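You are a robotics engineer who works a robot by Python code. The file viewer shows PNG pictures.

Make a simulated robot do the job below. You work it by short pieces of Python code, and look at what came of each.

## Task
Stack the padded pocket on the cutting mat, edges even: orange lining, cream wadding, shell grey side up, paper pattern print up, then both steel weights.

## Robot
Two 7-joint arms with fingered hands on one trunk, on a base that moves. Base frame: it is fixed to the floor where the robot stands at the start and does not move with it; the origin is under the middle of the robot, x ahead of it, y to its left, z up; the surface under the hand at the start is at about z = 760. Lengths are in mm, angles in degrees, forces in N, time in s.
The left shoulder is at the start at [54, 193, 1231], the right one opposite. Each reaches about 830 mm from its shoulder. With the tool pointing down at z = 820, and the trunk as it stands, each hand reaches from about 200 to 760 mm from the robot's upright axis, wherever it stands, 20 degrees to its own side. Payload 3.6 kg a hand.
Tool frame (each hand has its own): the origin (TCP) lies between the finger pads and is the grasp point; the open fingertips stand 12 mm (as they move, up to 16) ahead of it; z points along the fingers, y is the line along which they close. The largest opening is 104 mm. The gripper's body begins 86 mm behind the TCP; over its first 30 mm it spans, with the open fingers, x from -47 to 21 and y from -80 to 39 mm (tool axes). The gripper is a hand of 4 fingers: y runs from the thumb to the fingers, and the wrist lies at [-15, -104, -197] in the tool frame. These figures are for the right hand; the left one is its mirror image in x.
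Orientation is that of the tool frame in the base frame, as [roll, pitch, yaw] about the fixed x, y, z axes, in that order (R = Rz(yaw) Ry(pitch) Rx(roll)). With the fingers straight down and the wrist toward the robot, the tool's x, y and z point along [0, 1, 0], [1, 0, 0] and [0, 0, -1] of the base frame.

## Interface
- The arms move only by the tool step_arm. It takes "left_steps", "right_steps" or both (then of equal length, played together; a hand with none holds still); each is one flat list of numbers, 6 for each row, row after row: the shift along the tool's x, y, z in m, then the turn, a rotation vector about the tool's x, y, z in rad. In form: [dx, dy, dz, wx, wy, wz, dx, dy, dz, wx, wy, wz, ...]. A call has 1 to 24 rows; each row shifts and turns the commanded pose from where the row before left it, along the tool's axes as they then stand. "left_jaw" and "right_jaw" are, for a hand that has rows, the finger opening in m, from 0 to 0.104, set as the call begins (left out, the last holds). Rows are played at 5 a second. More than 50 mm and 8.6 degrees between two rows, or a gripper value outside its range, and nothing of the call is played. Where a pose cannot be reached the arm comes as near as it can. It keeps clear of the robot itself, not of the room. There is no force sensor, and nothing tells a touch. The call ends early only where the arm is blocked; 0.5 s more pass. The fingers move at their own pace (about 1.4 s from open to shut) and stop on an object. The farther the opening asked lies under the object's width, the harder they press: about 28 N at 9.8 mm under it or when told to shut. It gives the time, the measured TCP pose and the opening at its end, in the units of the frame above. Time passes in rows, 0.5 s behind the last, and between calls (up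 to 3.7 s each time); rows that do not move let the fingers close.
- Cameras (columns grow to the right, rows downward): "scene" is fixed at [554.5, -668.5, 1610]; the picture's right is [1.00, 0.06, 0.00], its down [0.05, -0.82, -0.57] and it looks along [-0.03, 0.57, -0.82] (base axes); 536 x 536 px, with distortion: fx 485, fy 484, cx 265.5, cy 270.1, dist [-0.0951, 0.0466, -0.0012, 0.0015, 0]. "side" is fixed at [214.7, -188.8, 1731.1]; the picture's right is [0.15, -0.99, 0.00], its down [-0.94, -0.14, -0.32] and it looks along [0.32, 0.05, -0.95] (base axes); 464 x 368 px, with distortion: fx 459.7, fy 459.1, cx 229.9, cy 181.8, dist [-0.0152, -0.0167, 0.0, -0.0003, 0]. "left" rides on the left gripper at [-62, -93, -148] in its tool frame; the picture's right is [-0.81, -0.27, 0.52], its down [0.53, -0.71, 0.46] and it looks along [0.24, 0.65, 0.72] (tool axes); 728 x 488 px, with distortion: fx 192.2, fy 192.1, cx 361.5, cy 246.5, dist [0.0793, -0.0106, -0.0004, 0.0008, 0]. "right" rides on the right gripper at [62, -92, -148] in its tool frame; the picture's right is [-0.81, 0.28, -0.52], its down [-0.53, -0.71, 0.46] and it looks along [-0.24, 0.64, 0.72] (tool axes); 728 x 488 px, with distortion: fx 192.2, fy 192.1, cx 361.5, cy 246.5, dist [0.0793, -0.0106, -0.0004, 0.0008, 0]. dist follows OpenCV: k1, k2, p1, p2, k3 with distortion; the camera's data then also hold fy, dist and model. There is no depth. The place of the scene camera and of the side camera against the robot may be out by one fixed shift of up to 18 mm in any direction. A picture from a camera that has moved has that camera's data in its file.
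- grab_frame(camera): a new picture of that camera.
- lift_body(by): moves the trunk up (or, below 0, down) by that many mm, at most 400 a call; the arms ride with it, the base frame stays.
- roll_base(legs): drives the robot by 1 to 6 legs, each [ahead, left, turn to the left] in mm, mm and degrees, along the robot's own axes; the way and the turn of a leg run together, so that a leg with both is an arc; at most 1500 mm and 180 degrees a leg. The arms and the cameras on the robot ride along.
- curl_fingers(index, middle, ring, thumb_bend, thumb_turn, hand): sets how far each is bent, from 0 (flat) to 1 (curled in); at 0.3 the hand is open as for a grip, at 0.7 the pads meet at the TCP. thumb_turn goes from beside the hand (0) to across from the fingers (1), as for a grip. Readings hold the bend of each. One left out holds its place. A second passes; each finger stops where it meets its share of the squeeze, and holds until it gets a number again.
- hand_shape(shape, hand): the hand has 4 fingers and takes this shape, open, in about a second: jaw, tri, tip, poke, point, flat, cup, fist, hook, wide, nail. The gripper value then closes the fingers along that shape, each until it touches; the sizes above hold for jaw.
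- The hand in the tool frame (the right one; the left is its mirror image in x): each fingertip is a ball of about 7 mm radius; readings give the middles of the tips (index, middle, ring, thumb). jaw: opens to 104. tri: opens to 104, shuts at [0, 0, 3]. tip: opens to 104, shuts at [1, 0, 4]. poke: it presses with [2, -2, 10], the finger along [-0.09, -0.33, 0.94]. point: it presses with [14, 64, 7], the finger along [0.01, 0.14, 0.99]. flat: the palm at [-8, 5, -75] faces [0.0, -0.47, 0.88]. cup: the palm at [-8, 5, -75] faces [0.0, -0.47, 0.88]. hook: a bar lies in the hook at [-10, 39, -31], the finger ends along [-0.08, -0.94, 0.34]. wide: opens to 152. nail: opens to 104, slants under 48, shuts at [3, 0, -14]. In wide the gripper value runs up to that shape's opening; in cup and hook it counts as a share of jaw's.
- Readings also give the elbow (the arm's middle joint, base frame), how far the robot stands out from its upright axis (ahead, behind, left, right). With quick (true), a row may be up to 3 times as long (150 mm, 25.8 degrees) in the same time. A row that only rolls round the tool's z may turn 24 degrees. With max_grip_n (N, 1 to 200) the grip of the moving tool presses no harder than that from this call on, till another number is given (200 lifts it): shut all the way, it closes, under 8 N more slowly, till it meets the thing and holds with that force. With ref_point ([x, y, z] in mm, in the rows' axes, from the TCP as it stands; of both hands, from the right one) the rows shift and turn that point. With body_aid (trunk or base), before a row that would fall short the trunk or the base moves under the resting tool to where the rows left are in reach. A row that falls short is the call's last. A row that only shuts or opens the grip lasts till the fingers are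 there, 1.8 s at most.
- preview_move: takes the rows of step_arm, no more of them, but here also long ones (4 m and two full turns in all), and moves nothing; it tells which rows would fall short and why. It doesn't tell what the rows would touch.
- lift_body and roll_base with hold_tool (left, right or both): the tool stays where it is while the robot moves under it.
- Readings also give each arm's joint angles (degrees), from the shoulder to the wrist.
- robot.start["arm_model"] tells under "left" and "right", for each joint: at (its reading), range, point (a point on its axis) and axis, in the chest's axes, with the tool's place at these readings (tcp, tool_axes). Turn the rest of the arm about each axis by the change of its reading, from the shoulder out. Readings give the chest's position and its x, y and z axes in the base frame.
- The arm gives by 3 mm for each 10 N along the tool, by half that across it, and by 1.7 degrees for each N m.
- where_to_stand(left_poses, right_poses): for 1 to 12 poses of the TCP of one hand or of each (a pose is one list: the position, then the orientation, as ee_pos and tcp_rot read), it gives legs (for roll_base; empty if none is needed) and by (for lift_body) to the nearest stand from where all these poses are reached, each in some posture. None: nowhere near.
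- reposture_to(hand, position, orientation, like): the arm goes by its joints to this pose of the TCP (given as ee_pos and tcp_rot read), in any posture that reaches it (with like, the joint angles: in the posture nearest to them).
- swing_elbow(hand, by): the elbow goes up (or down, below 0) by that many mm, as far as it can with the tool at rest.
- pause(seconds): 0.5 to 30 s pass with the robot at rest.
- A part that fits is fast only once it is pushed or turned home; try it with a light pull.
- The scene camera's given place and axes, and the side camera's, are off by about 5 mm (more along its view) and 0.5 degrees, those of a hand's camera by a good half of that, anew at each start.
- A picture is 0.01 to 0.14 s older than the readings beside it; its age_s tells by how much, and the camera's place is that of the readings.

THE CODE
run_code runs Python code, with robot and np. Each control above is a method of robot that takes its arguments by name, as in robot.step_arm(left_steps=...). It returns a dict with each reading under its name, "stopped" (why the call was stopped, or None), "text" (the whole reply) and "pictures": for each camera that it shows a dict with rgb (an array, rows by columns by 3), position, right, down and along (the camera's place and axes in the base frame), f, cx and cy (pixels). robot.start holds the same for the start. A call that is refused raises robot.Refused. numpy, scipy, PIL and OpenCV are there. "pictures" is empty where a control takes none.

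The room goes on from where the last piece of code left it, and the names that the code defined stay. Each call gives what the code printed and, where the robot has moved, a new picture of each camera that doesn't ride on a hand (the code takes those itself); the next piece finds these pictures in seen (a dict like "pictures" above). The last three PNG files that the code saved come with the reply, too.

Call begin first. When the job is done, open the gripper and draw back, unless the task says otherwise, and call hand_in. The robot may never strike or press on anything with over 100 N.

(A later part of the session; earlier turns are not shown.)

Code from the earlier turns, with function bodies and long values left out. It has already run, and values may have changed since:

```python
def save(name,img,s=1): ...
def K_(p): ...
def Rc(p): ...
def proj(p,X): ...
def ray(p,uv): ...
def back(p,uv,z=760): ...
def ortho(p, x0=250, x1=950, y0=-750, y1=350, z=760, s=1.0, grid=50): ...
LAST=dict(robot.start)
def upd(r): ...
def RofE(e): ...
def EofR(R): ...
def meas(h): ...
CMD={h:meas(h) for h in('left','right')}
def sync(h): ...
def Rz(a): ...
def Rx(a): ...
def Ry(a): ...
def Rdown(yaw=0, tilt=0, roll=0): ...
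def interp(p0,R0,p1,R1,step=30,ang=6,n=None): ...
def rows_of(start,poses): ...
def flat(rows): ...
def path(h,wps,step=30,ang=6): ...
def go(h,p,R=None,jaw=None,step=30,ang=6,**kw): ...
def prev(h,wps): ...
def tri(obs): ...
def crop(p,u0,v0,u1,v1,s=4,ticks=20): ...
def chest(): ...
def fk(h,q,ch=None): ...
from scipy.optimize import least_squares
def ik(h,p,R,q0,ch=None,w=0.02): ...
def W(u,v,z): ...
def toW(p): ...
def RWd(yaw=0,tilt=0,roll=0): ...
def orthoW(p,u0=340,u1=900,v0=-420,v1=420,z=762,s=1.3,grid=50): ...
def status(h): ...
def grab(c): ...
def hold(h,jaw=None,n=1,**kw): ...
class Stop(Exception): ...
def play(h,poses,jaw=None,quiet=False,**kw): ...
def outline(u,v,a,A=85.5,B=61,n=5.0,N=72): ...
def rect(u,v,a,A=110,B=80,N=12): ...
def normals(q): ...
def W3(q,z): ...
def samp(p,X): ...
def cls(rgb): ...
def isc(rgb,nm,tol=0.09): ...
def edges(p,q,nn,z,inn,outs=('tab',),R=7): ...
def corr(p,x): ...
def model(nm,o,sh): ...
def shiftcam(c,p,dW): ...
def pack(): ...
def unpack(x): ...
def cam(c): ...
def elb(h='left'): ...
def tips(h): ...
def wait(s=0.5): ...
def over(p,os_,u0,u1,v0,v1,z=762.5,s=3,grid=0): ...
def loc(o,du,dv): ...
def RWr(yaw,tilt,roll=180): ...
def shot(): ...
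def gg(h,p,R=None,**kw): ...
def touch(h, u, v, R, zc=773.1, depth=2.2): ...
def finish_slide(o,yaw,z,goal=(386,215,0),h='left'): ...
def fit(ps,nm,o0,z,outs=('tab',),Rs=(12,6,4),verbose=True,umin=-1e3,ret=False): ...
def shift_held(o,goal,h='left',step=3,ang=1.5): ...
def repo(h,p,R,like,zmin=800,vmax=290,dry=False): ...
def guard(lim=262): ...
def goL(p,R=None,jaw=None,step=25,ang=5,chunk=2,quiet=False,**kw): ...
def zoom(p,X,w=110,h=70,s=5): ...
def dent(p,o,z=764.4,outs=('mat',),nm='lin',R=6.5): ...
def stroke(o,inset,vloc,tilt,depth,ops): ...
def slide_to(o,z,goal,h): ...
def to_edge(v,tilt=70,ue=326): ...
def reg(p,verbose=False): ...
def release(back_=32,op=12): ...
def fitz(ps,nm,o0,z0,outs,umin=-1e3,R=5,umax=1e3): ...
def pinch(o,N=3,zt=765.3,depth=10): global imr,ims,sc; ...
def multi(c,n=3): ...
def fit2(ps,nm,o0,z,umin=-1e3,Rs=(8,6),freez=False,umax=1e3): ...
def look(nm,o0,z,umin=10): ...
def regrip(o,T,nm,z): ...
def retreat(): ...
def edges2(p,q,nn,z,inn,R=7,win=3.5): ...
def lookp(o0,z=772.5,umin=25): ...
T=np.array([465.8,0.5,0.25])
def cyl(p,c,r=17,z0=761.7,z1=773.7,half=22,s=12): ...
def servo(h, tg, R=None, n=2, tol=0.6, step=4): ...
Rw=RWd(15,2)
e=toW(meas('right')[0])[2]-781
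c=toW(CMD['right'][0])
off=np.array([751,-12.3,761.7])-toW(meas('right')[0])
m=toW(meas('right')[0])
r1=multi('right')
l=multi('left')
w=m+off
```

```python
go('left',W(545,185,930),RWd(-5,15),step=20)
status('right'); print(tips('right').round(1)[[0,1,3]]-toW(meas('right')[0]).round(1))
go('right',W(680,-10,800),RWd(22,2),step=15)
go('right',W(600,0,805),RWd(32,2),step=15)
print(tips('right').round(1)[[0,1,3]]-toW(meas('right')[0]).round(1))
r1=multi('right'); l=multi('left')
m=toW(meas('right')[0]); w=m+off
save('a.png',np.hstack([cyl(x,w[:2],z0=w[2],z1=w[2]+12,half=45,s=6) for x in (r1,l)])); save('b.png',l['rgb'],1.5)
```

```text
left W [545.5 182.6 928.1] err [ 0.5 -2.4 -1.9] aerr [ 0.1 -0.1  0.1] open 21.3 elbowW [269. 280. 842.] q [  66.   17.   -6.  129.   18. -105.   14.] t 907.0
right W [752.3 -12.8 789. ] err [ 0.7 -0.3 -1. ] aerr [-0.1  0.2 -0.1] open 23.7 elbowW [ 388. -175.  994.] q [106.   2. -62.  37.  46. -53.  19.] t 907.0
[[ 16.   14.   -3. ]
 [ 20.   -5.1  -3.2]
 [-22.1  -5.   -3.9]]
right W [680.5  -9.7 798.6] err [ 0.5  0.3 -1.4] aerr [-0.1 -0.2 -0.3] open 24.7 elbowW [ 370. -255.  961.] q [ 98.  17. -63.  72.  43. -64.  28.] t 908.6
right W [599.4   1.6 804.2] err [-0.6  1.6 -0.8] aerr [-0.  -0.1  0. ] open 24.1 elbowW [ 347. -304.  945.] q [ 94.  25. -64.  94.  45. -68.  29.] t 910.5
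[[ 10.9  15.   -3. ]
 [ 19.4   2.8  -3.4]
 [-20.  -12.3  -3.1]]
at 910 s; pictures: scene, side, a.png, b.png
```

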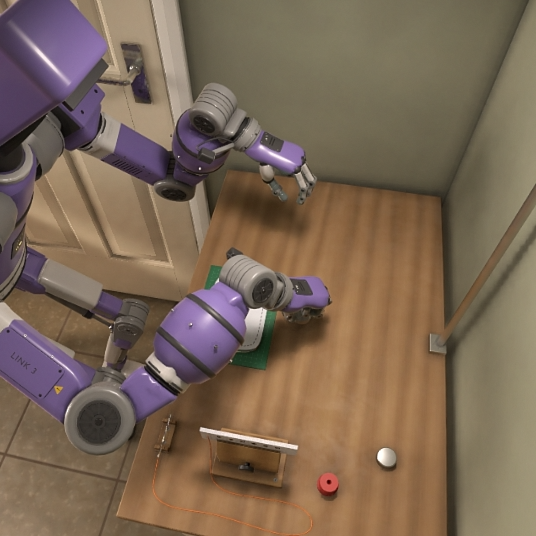

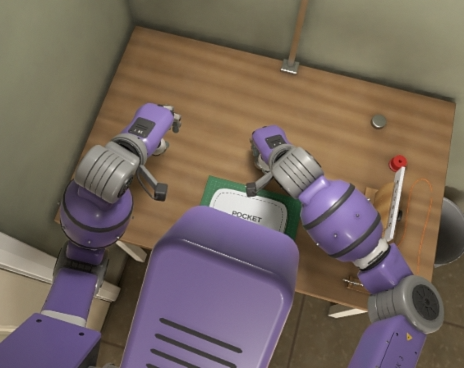

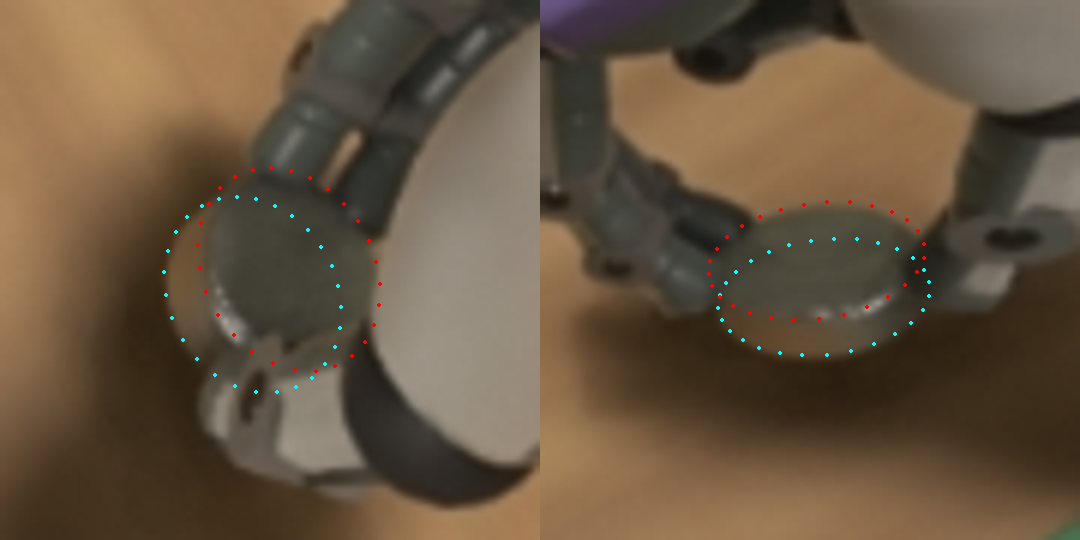

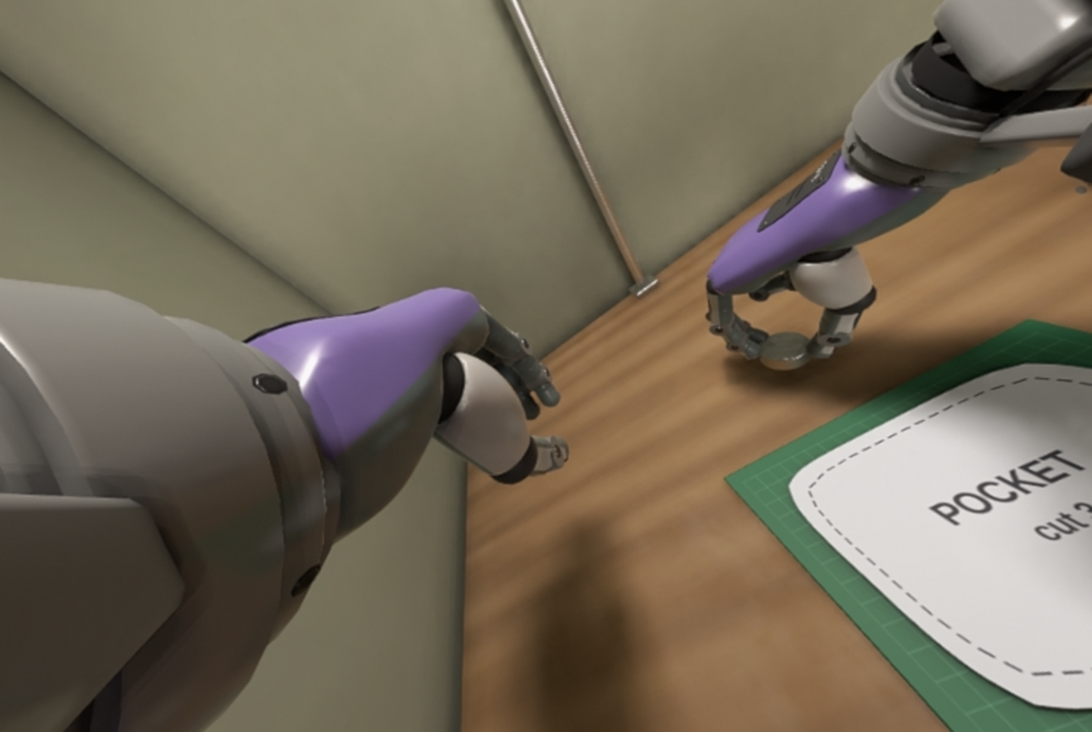

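```python
l0=reg(l,True)
go('right',W(530,25,806),RWd(40,2),step=15)
go('right',W(466.5,45,803),RWd(45,2),step=15)
r1=multi('right'); l=multi('left')
m=toW(meas('right')[0]); w=m+off
save('a.png',np.hstack([cyl(x,w[:2],z0=w[2],z1=w[2]+12,half=45,s=6) for x in (r1,l)])); save('b.png',l['rgb'],1.5)
save('c.png',np.hstack([over(x,[T],380,550,-115,115,z=771.5,s=3) for x in (l0,reg(r1,True))]))
```

```text
reg [ 0.24 -0.1  -0.04  0.   -0.02  0.17] sides [14 14  0  0] rms 0.18
right W [531.   24.2 805.3] err [ 1.  -0.8 -0.7] aerr [-0.1  0.2 -0.2] open 25.8 elbowW [ 336. -314.  935.] q [ 91.  28. -65. 108.  45. -72.  31.] t 912.0
right W [467.5  45.5 802.5] err [ 1.   0.5 -0.5] aerr [-0.1 -0.1 -0.4] open 26.1 elbowW [ 328. -314.  921.] q [ 89.  28. -68. 119.  41. -75.  36.] t 913.4
reg [ 0.46  0.21  2.27 -0.23  0.01 -0.08] sides [12 21 10  0] rms 0.12
at 913 s; pictures: scene, side, a.png, b.png, c.png
```

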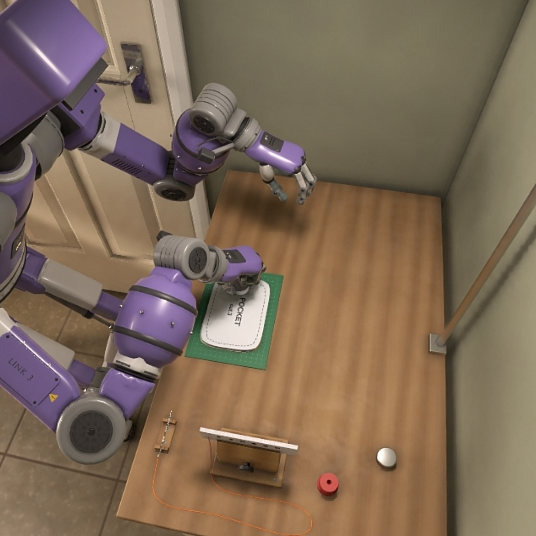

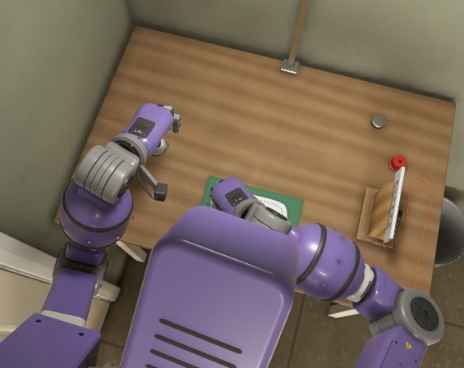

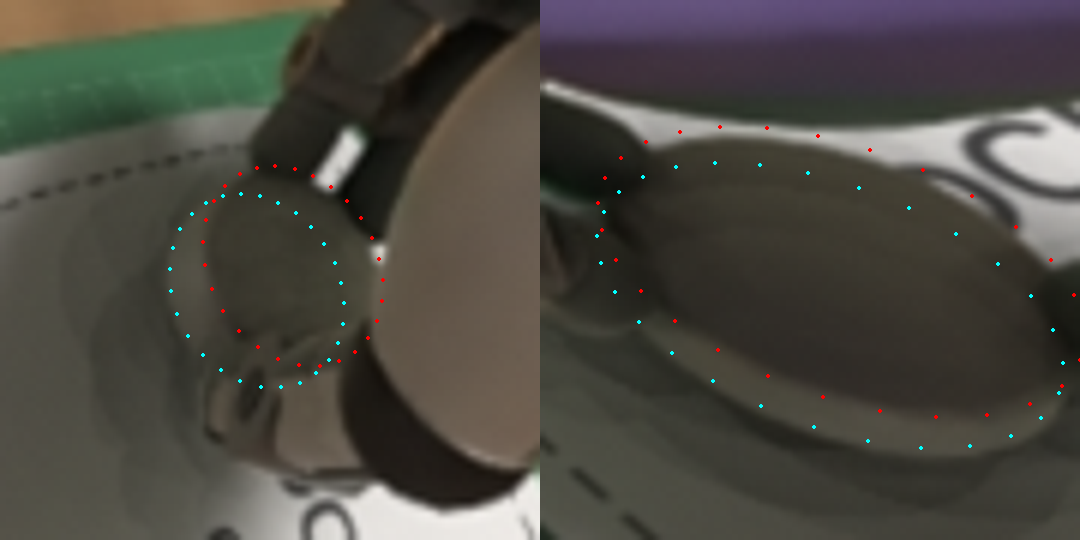

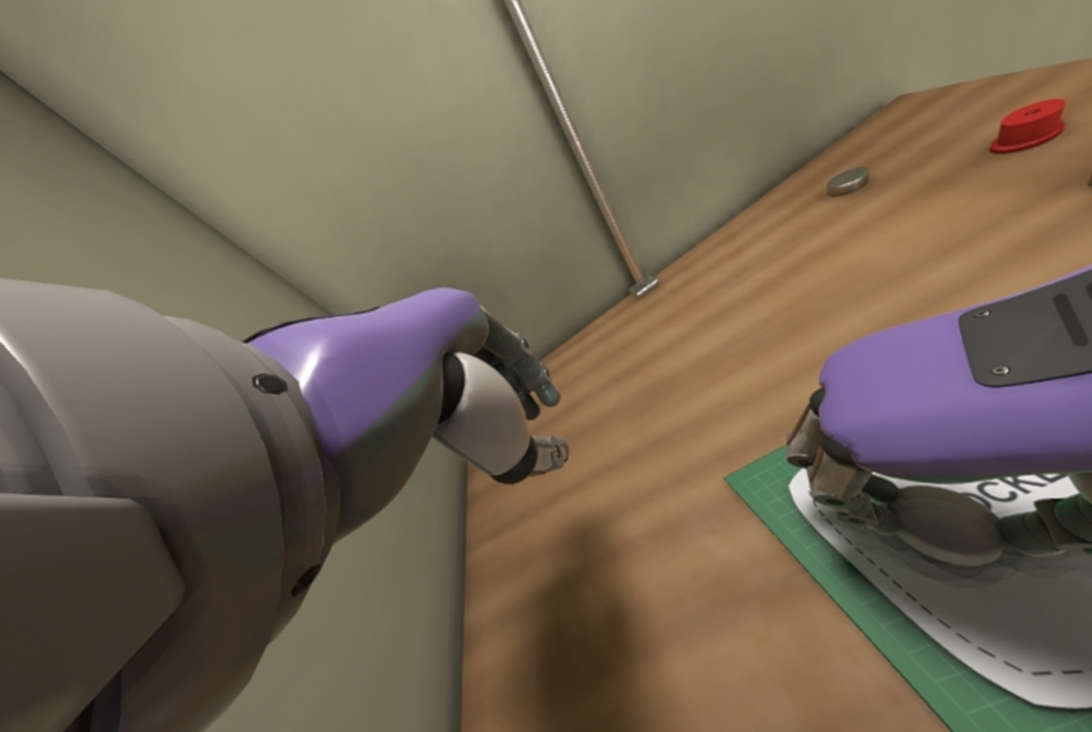

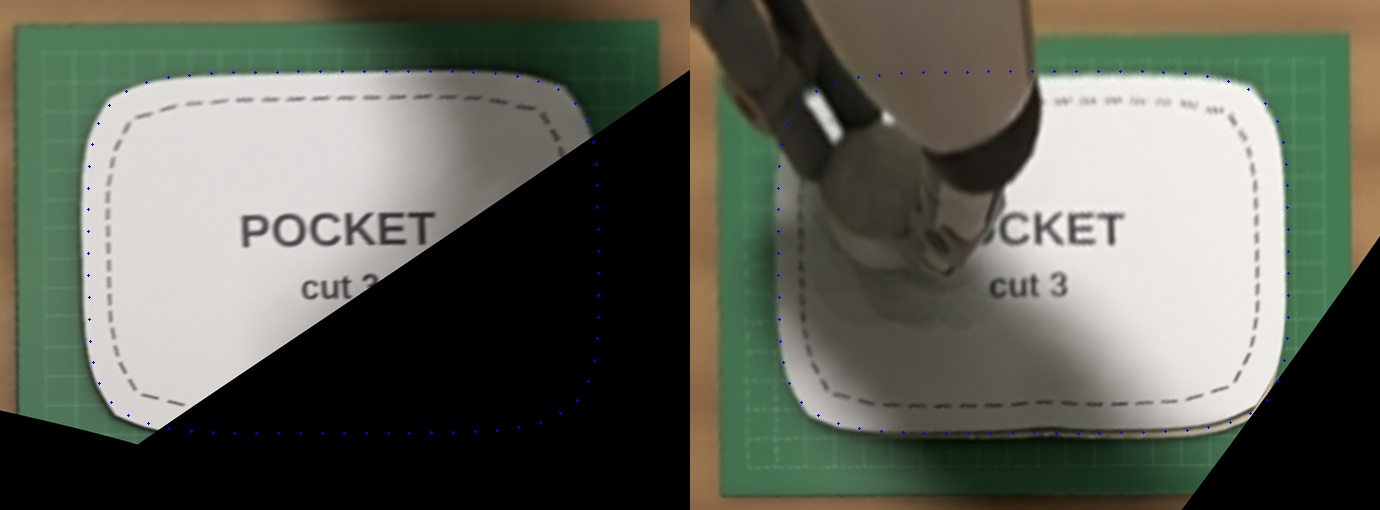

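```python
go('right',W(466.5,45,791),step=4)
e=toW(meas('right')[0])[2]-791
go('right',W(466.5,45,783.3-e),step=2); print(tips('right').round(1))
r1=multi('right'); l=multi('left')
m=toW(meas('right')[0]); w=m+off; print(w)
save('a.png',np.hstack([cyl(x,w[:2],z0=w[2],z1=w[2]+12,half=55,s=6) for x in (r1,l)]))
```

```text
right W [467.3  46.5 791.1] err [0.8 1.5 0.1] aerr [-0.1 -0.1  0.2] open 26.1 elbowW [ 322. -313.  919.] q [ 87.  28. -68. 118.  40. -73.  35.] t 914.4
right W [467.1  46.1 781.7] err [ 0.6  1.1 -1.5] aerr [-0.1 -0.1  0.2] open 26.2 elbowW [ 322. -313.  917.] q [ 86.  28. -69. 117.  39. -73.  34.] t 915.5
[[473.4  65.6 778.8]
 [485.4  51.6 778.9]
 [479.7  22.9 846.7]
 [450.9  30.  778.4]]
[465.89  46.69 768.3 ]
at 916 s; pictures: scene, side, a.png
```

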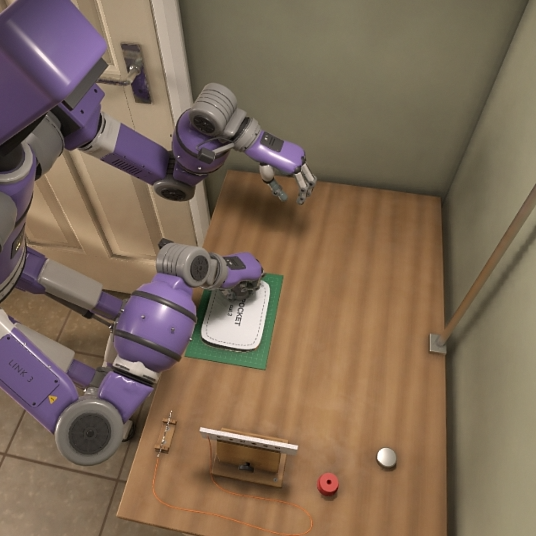

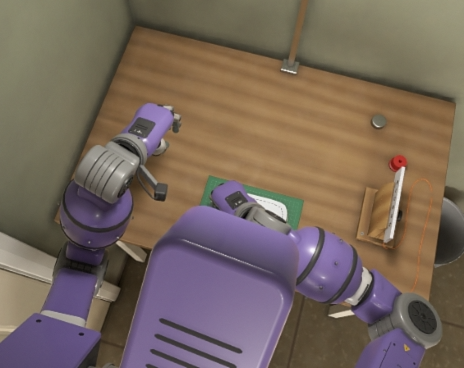

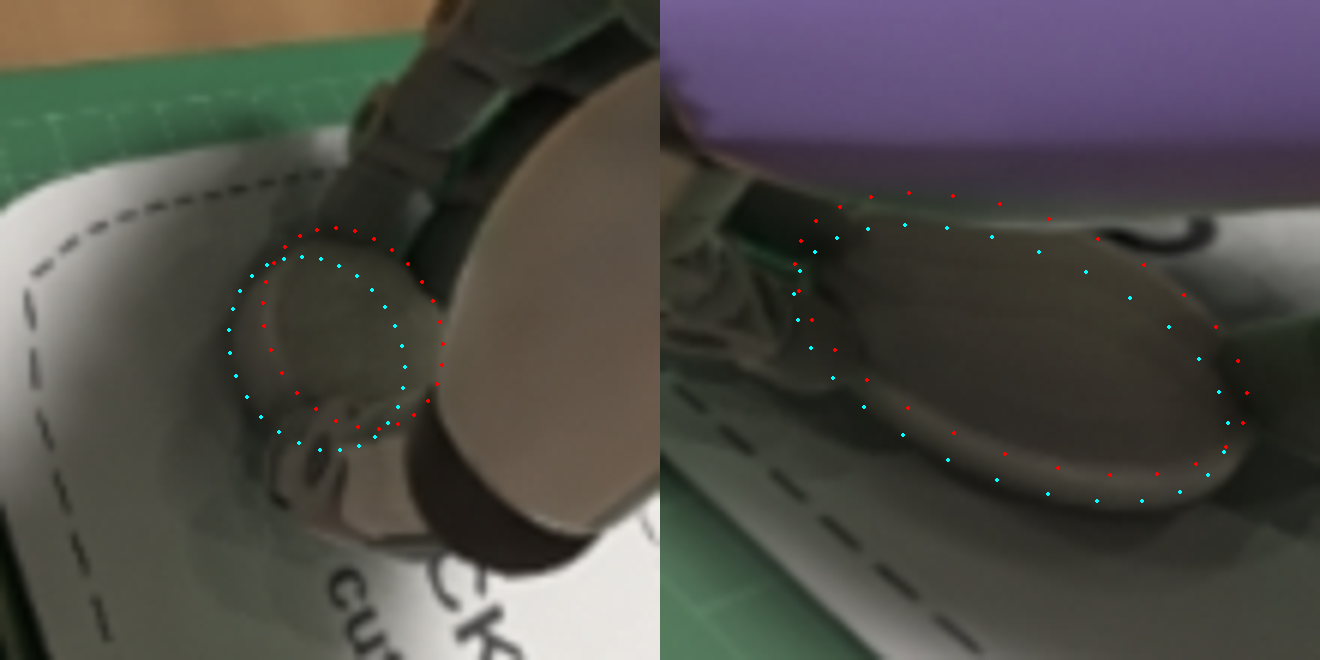

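```python
hold('right',42,4); print(tips('right').round(1))
go('right',W(466.5,45,800),step=5); go('right',W(466.5,45,840),step=15)
go('right',W(540,-100,900),RWd(48,0),step=25)
r1=multi('right'); l=multi('left')
save('a.png',r1['rgb'],1.5); save('b.png',l['rgb'],1.5)
save('c.png',np.hstack([over(reg(x,True),[T],380,550,-115,115,z=771,s=3) for x in (l,r1)]))
```

```text
[[480.7  72.6 779. ]
 [492.7  58.9 779.5]
 [478.3  22.2 837.3]
 [445.8  24.1 778.3]]
right W [465.9  44.7 799.4] err [-0.6 -0.3 -0.6] aerr [-0.1 -0.1  0.2] open 42.1 elbowW [ 324. -310.  920.] q [ 88.  28. -68. 118.  41. -75.  35.] t 918.5
right W [467.3  45.  839. ] err [ 0.8 -0.  -1. ] aerr [-0.1 -0.1  0.2] open 42.2 elbowW [ 339. -310.  941.] q [ 92.  27. -66. 120.  46. -79.  36.] t 919.5
right W [540.7 -99.6 899.2] err [ 0.7  0.4 -0.8] aerr [ 0.2 -0.1 -0.2] open 42.2 elbowW [ 309. -396.  994.] q [ 99.  45. -54. 109.  73. -75.   8.] t 921.3
reg [ 0.41 -0.41 -0.04 -0.01 -0.02  0.12] sides [21 16  0  0] rms 0.15
reg [ 0.6   0.95 -1.07 -0.14 -0.03 -0.04] sides [23 21 21 24] rms 0.19
at 921 s; pictures: scene, side, a.png, b.png, c.png
```

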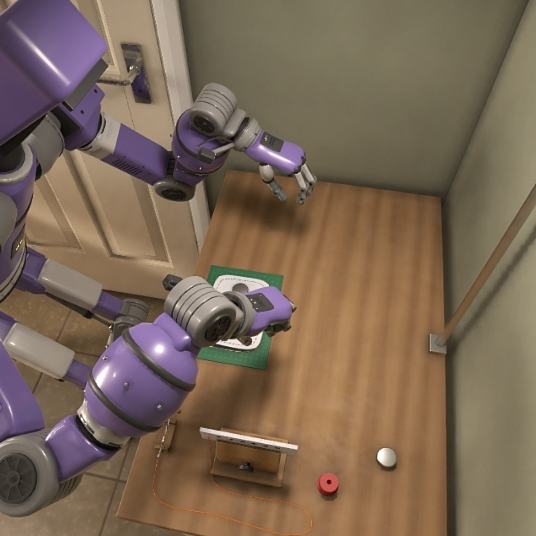

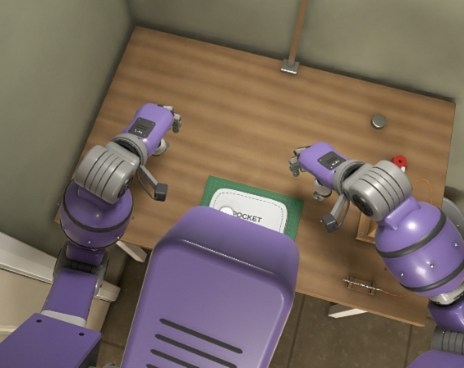

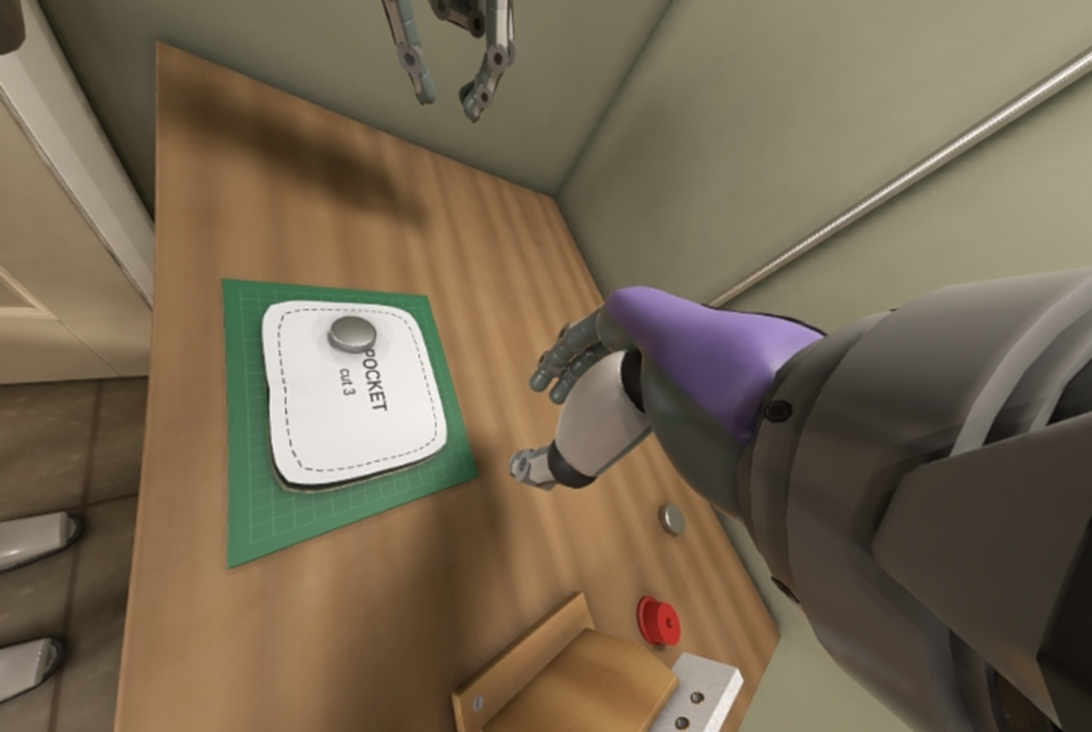

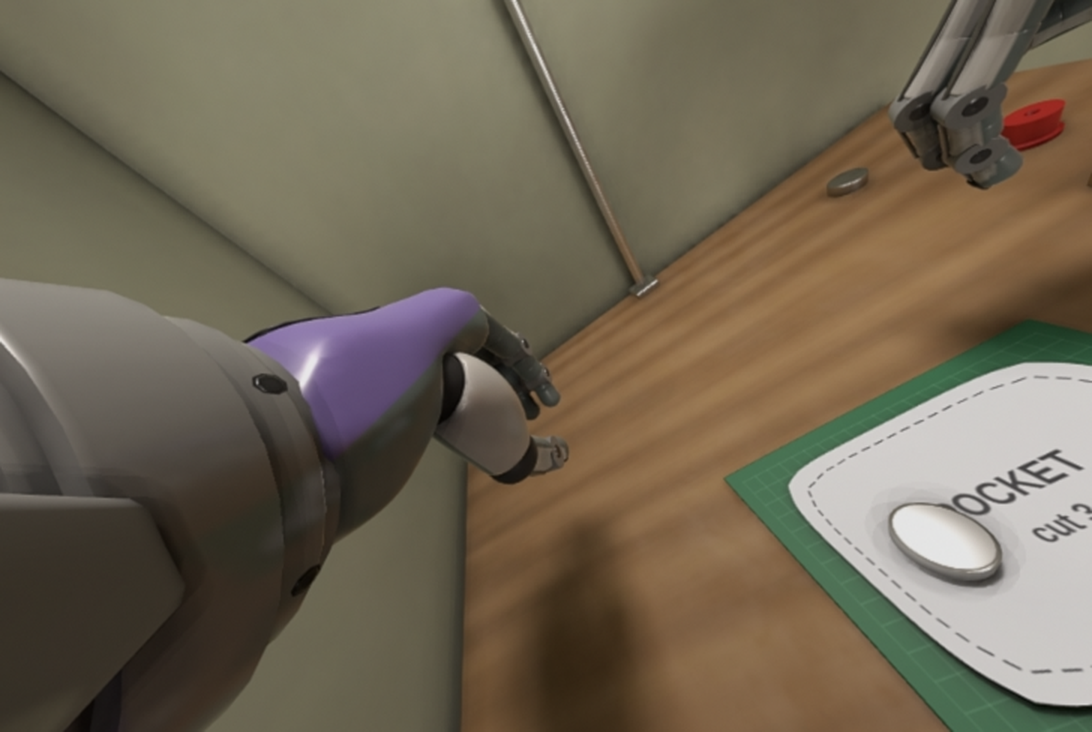

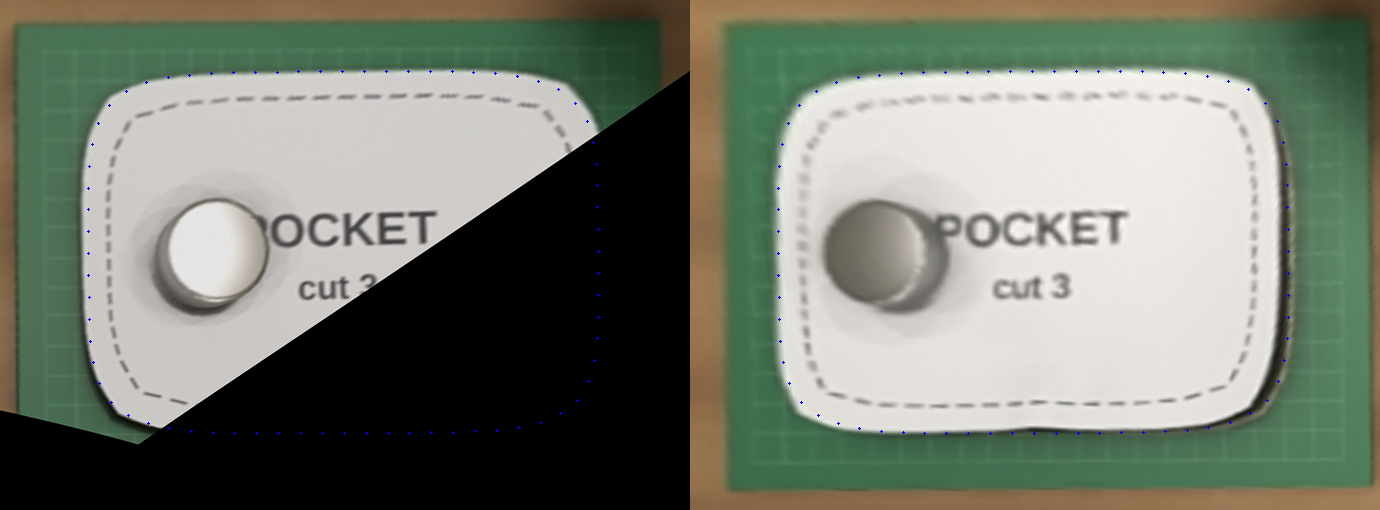

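```python
go('right',W(680,-140,900),RWd(20,3),jaw=48,step=25)
go('right',W(770,-215,860),RWd(0,4),step=25)
go('right',W(781,-237,820),RWd(0,4),step=15)
r1=multi('right'); l=multi('left')
save('a.png',np.hstack([cyl(x,(782,-237),half=45,s=6) for x in (r1,l)])); save('b.png',r1['rgb'],1.5); save('c.png',l['rgb'],1.5)
```

```text
right W [ 680.9 -139.   900.2] err [0.9 1.  0.2] aerr [0.1 0.4 0.3] open 47.6 elbowW [ 350. -345. 1006.] q [105.  34. -56.  81.  57. -71.  19.] t 922.9
right W [ 772.2 -216.7  859.8] err [ 2.2 -1.7 -0.2] aerr [-0.1  0.  -0.2] open 47.6 elbowW [ 369. -296. 1015.] q [108.  24. -56.  49.  47. -61.  21.] t 924.4
right W [ 782.4 -238.4  818.5] err [ 1.4 -1.4 -1.5] aerr [ 0.  -0.  -0.1] open 47.6 elbowW [ 373. -281. 1005.] q [106.  21. -55.  38.  48. -53.  14.] t 925.7
at 926 s; pictures: scene, side, a.png, b.png, c.png
```

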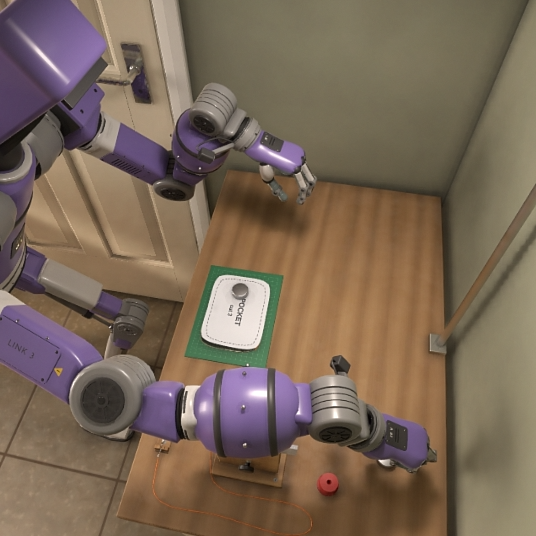

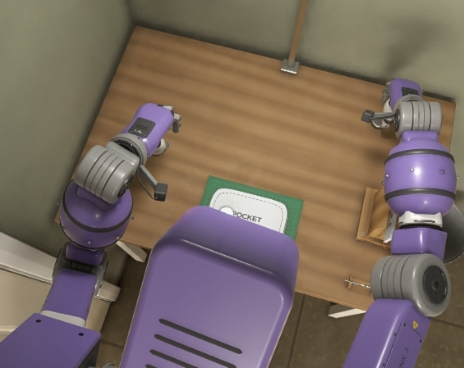

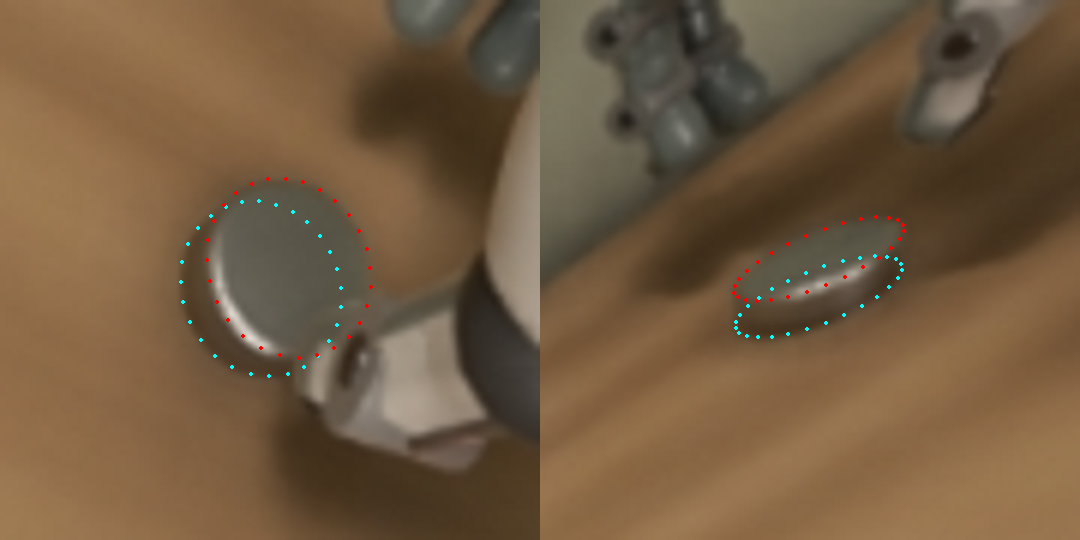

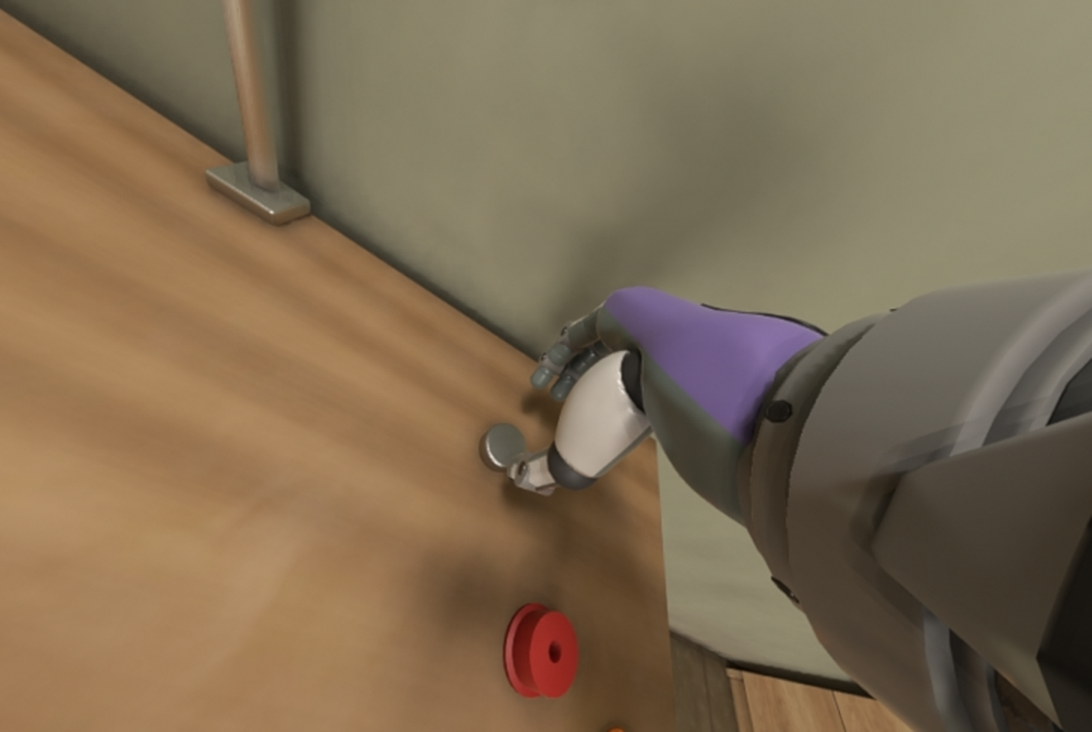

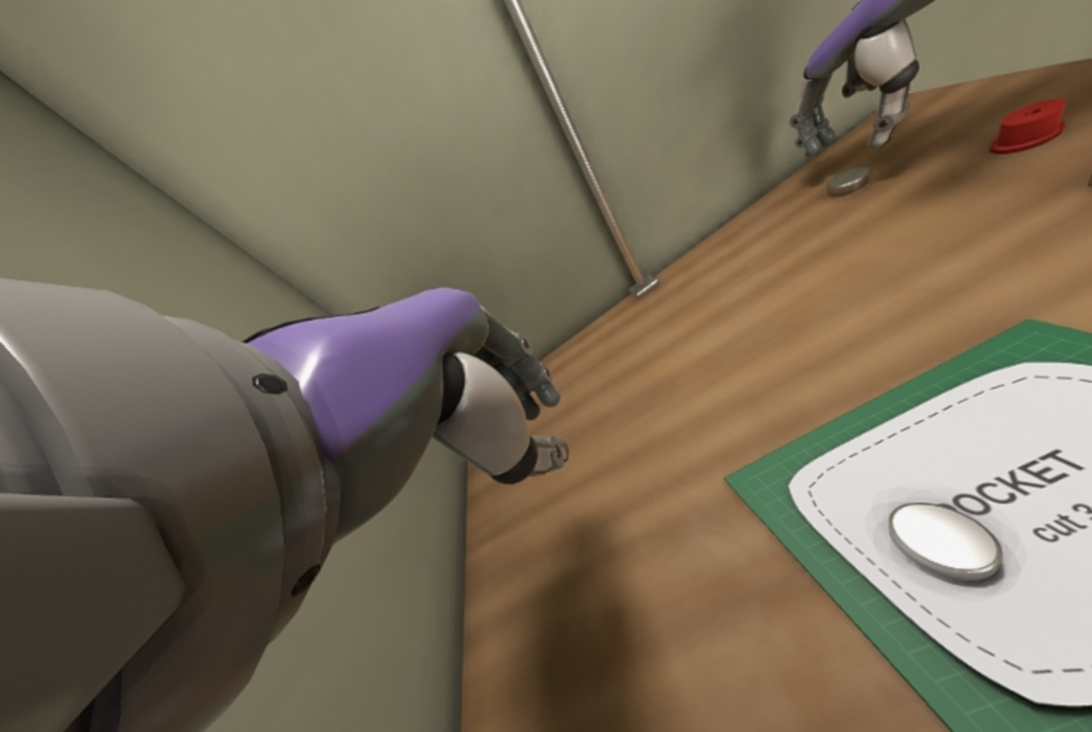

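```python
go('right',W(781,-236.5,790),RWd(0,2.5),step=8)
e=toW(meas('right')[0])-np.array([781,-236.5,790]); 
r1=multi('right'); l=multi('left')
save('a.png',np.hstack([cyl(x,(782,-237),half=45,s=6) for x in (r1,l)])); print(tips('right').round(1))
```

```text
right W [ 779.5 -236.2  788.9] err [-1.5  0.3 -1.1] aerr [-0.1 -0.1 -0.2] open 47.6 elbowW [ 378. -265.  997.] q [105.  18. -54.  31.  49. -50.  10.] t 926.9
[[ 810.2 -227.1  786.2]
 [ 810.5 -245.6  786. ]
 [ 769.9 -260.9  844.2]
 [ 748.1 -236.4  784.5]]
at 927 s; pictures: scene, side, a.png
```

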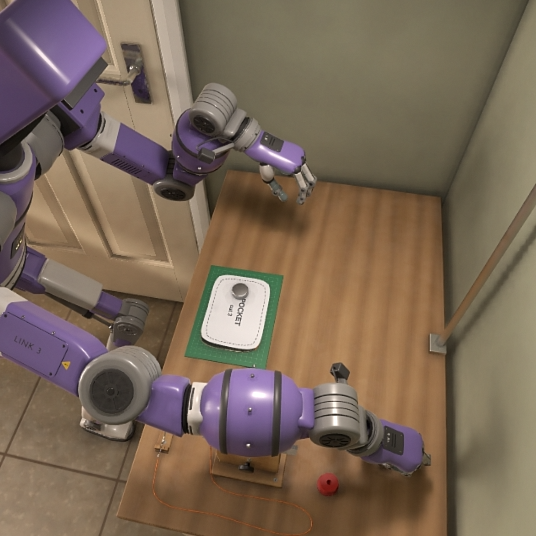

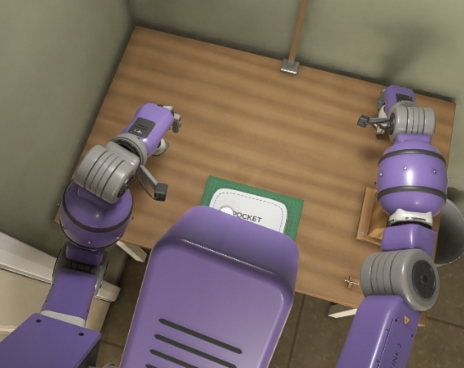

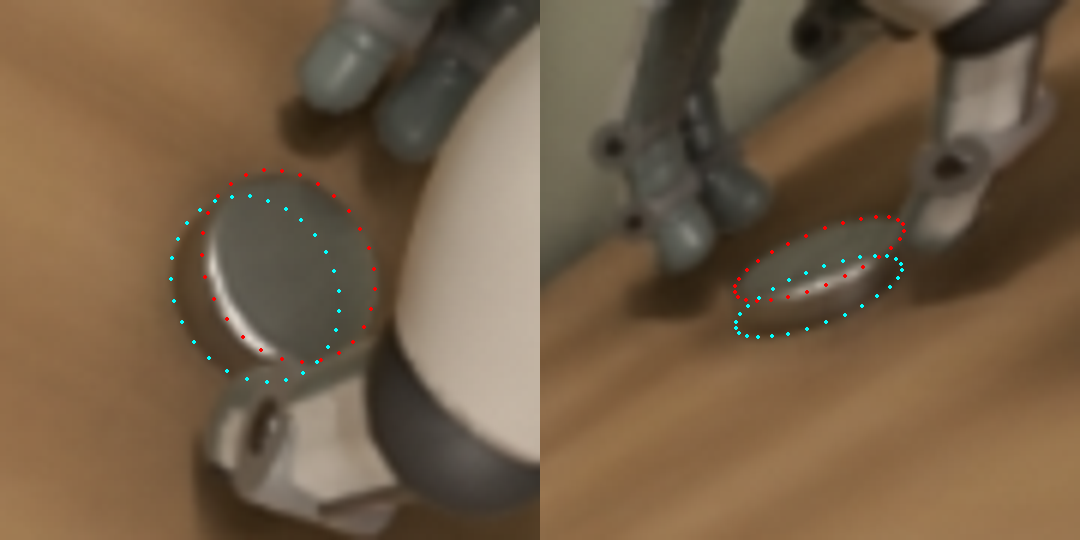

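```python
go('right',W(782.5,-237.3,781),step=5)
e=toW(meas('right')[0])[2]-781
go('right',W(782.5,-237.3,774.3-e),step=4); print(tips('right').round(1))
hold('right',0,6,max_grip_n=8); status('right'); tp=tips('right')[[0,1,3]]; print(tp.round(1))
cc=least_squares(lambda x:np.linalg.norm(tp[:,:2]-x[:2],axis=1)-x[2],[782,-237,22]).x; print(cc)
c=toW(CMD['right'][0]); off=np.array([cc[0],cc[1],761.7])-toW(meas('right')[0]); print(off)
go('right',W(c[0],c[1],c[2]+14),step=4); hold('right',None,3); status('right')
m=toW(meas('right')[0]); print(tips('right').round(1))
r1=multi('right'); l=multi('left'); w=m+off
save('a.png',np.hstack([cyl(x,w[:2],z0=w[2],z1=w[2]+12,half=45,s=6) for x in (r1,l)]))
```

```text
right W [ 781.1 -238.   780. ] err [-1.4 -0.7 -1. ] aerr [-0.2  0.1 -0.2] open 47.6 elbowW [ 381. -259. 1004.] q [105.  17. -54.  28.  50. -49.   9.] t 927.6
right W [ 782.  -237.7  773.7] err [-0.5 -0.4 -1.6] aerr [-0.2  0.1 -0.2] open 47.6 elbowW [ 382. -253.  999.] q [105.  16. -54.  25.  50. -47.   7.] t 928.4
[[ 812.7 -228.6  770.8]
 [ 813.  -247.1  770.7]
 [ 772.6 -262.3  829. ]
 [ 750.5 -237.9  769.4]]
right W [ 782.1 -237.7  773.7] err [-0.4 -0.4 -1.6] aerr [-0.1  0.  -0.2] open 25.0 elbowW [ 382. -253.  999.] q [105.  16. -54.  25.  50. -47.   7.] t 930.8
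[[ 802.  -230.4  770.1]
 [ 800.5 -246.8  771. ]
 [ 758.9 -238.2  769.4]]
[ 780.87 -236.77   22.06]
[ -1.22   0.89 -12.  ]
right W [ 780.8 -237.4  787.9] err [-1.7 -0.1 -1.4] aerr [-0.1  0.  -0.2] open 24.9 elbowW [ 381. -264. 1000.] q [106.  18. -54.  30.  49. -50.   9.] t 932.0
right W [ 780.9 -237.1  788. ] err [-1.6  0.2 -1.3] aerr [-0.1  0.  -0.2] open 24.9 elbowW [ 381. -264. 1000.] q [106.  17. -54.  30.  49. -50.   9.] t 932.7
[[ 800.8 -229.9  784.4]
 [ 799.3 -246.3  785.3]
 [ 773.3 -261.8  853.2]
 [ 757.7 -237.6  783.7]]
at 933 s; pictures: scene, side, a.png
```

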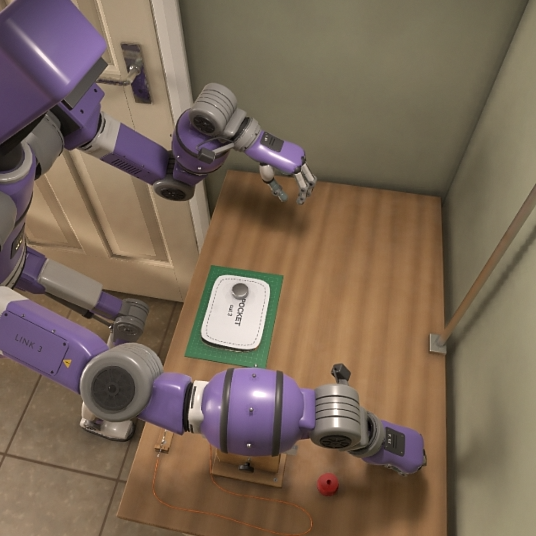

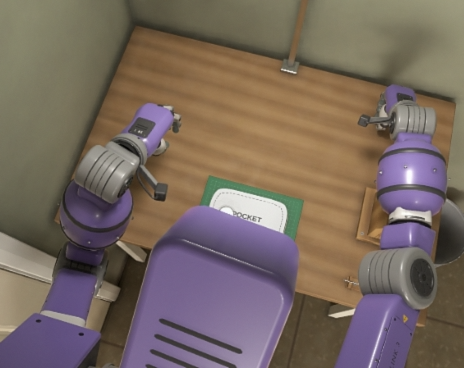

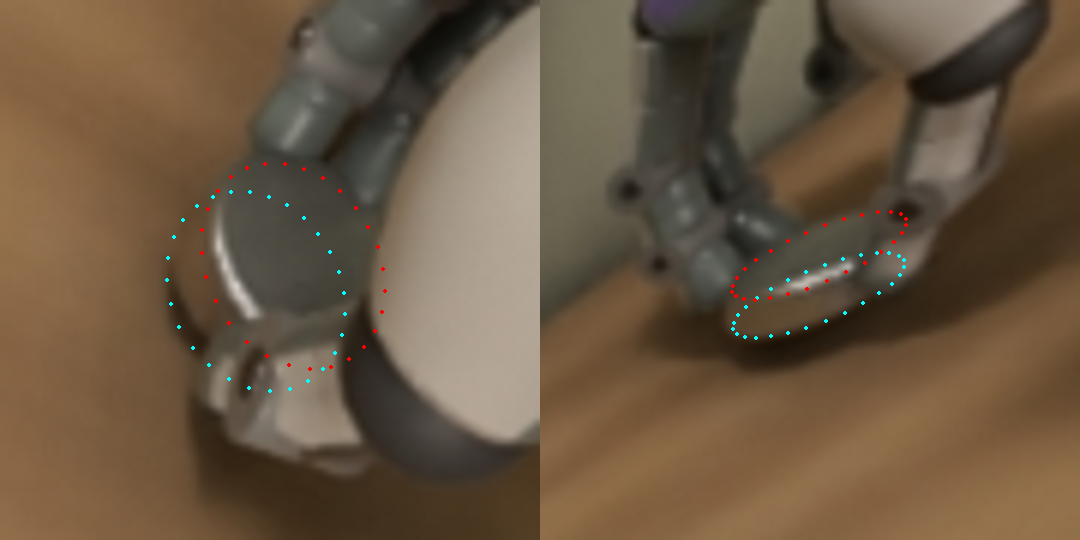

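```python
go('right',W(770,-215,820),RWd(3,2.5),step=15)
go('right',W(720,-130,825),RWd(15,2.5),step=15)
go('right',W(620,-60,815),RWd(30,2.5),step=15)
go('right',W(540,-45,808),RWd(42,2.5),step=15)
go('right',W(466.5,-44,803),RWd(48,2.5),step=15)
r1=multi('right'); l=multi('left')
m=toW(meas('right')[0]); w=m+np.r_[(Rz(48)@off)[:2],off[2]]; print(w)
save('a.png',np.hstack([cyl(x,w[:2],z0=w[2],z1=w[2]+12,half=45,s=6) for x in (r1,)])); save('b.png',l['rgb'],1.5)
```

```text
right W [ 770.2 -214.2  818.4] err [ 0.2  0.8 -1.6] aerr [-0.3 -0.1  0. ] open 24.9 elbowW [ 372. -288. 1002.] q [106.  22. -57.  44.  50. -56.  15.] t 933.8
right W [ 719.6 -130.3  823.3] err [-0.4 -0.3 -1.7] aerr [ 0.2  0.1 -0.4] open 24.3 elbowW [ 358. -304.  977.] q [100.  26. -58.  67.  49. -62.  20.] t 935.5
right W [619.3 -58.9 812.3] err [-0.7  1.1 -2.7] aerr [ 0.2  0.2 -0.1] open 24.3 elbowW [ 334. -334.  953.] q [ 93.  32. -60.  93.  50. -66.  23.] t 937.6
right W [540.5 -46.1 808.3] err [ 0.5 -1.1  0.3] aerr [-0.1 -0.2  0. ] open 24.4 elbowW [ 307. -368.  947.] q [ 89.  39. -61. 110.  53. -66.  21.] t 939.2
right W [465.5 -44.8 801.4] err [-1.  -0.8 -1.6] aerr [-0.1  0.1 -0. ] open 24.4 elbowW [ 280. -394.  941.] q [ 85.  45. -63. 124.  52. -66.  24.] t 940.7
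[464.05 -45.11 789.4 ]
at 941 s; pictures: scene, side, a.png, b.png
```

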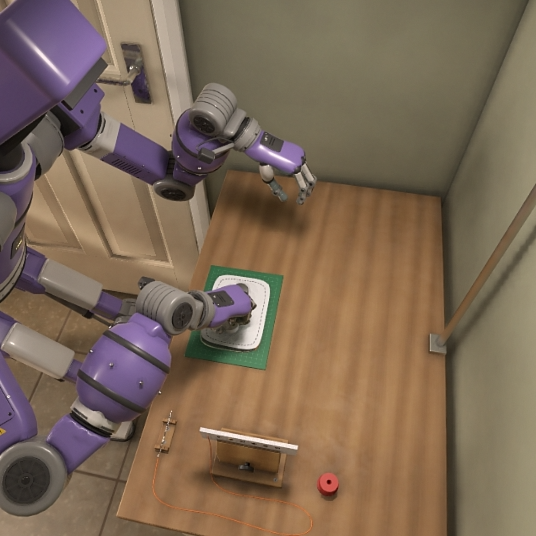

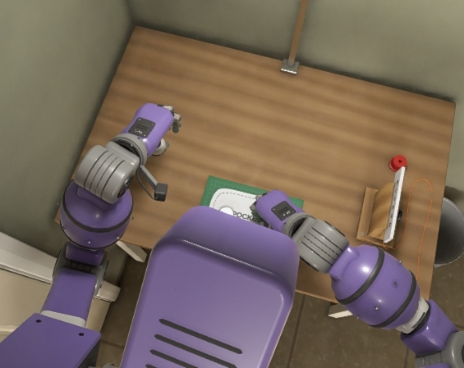

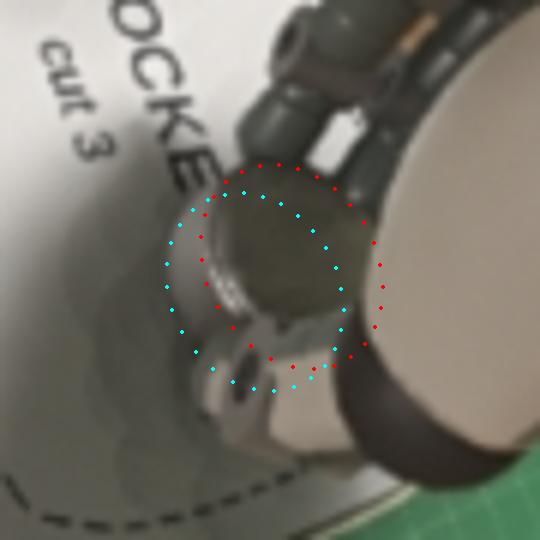

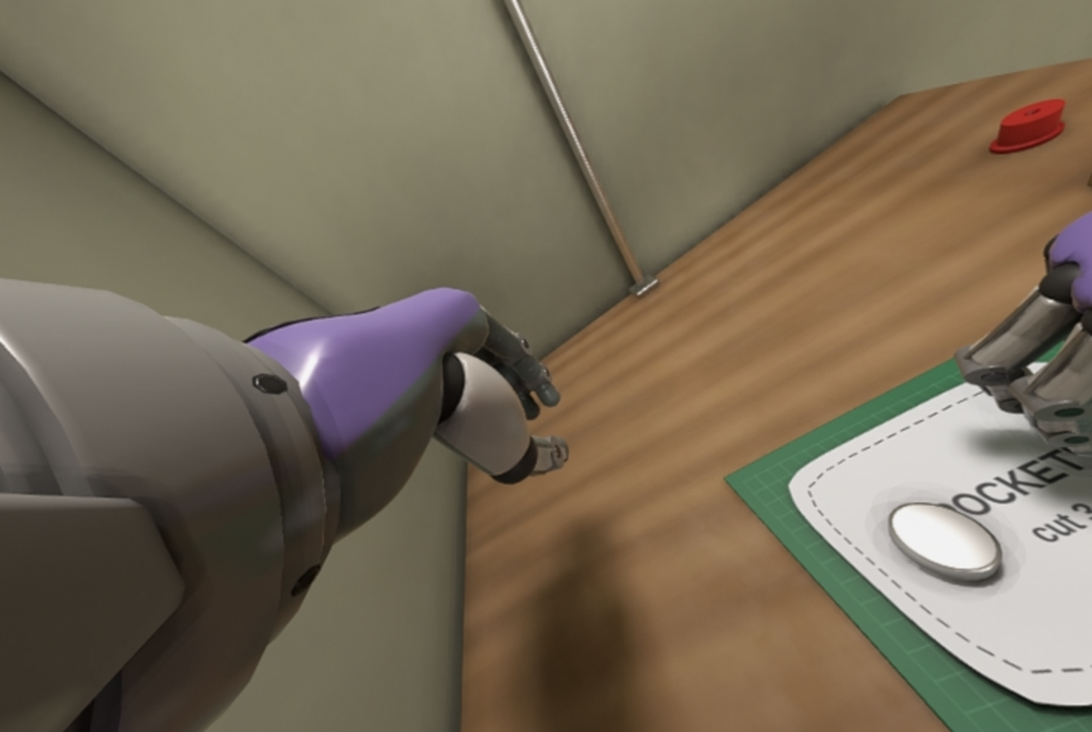

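```python
go('right',W(467.5,-44,791),step=4)
go('right',W(467.5,-44,786),step=2.5)
for _ in range(3):
    z=toW(meas('right')[0])[2]
    if z<782.6: break
    c=toW(CMD['right'][0]); go('right',W(c[0],c[1],c[2]-min(2.0,z-782.2)),step=1.5)
print(tips('right').round(1))
r1=multi('right')
m=toW(meas('right')[0]); w=m+np.r_[(Rz(48)@off)[:2],off[2]]; print(w)
save('a.png',crop(r1,220,220,460,420,5))
```

```text
right W [467.7 -43.5 788.9] err [ 0.2  0.5 -2.1] aerr [-0.2  0.4  0. ] open 22.4 elbowW [ 279. -393.  937.] q [ 84.  45. -63. 123.  51. -65.  23.] t 941.7
right W [467.2 -43.2 785.8] err [-0.3  0.8 -0.2] aerr [-0.2  0.4  0. ] open 22.5 elbowW [ 276. -393.  936.] q [ 84.  45. -64. 123.  50. -64.  23.] t 942.5
right W [466.5 -43.7 783.3] err [-1.   0.3 -0.7] aerr [-0.2  0.4  0. ] open 22.5 elbowW [ 277. -392.  936.] q [ 83.  45. -64. 123.  50. -64.  23.] t 943.2
right W [467.2 -44.6 781. ] err [-0.3 -0.6 -1.9] aerr [-0.2  0.4  0. ] open 22.5 elbowW [ 277. -392.  936.] q [ 83.  45. -64. 122.  50. -64.  23.] t 943.7
[[472.7 -25.6 777.9]
 [486.1 -37.  776.5]
 [481.5 -65.6 846.9]
 [452.  -61.8 777.4]]
[465.73 -44.91 769.  ]
at 944 s; pictures: scene, side, a.png
```

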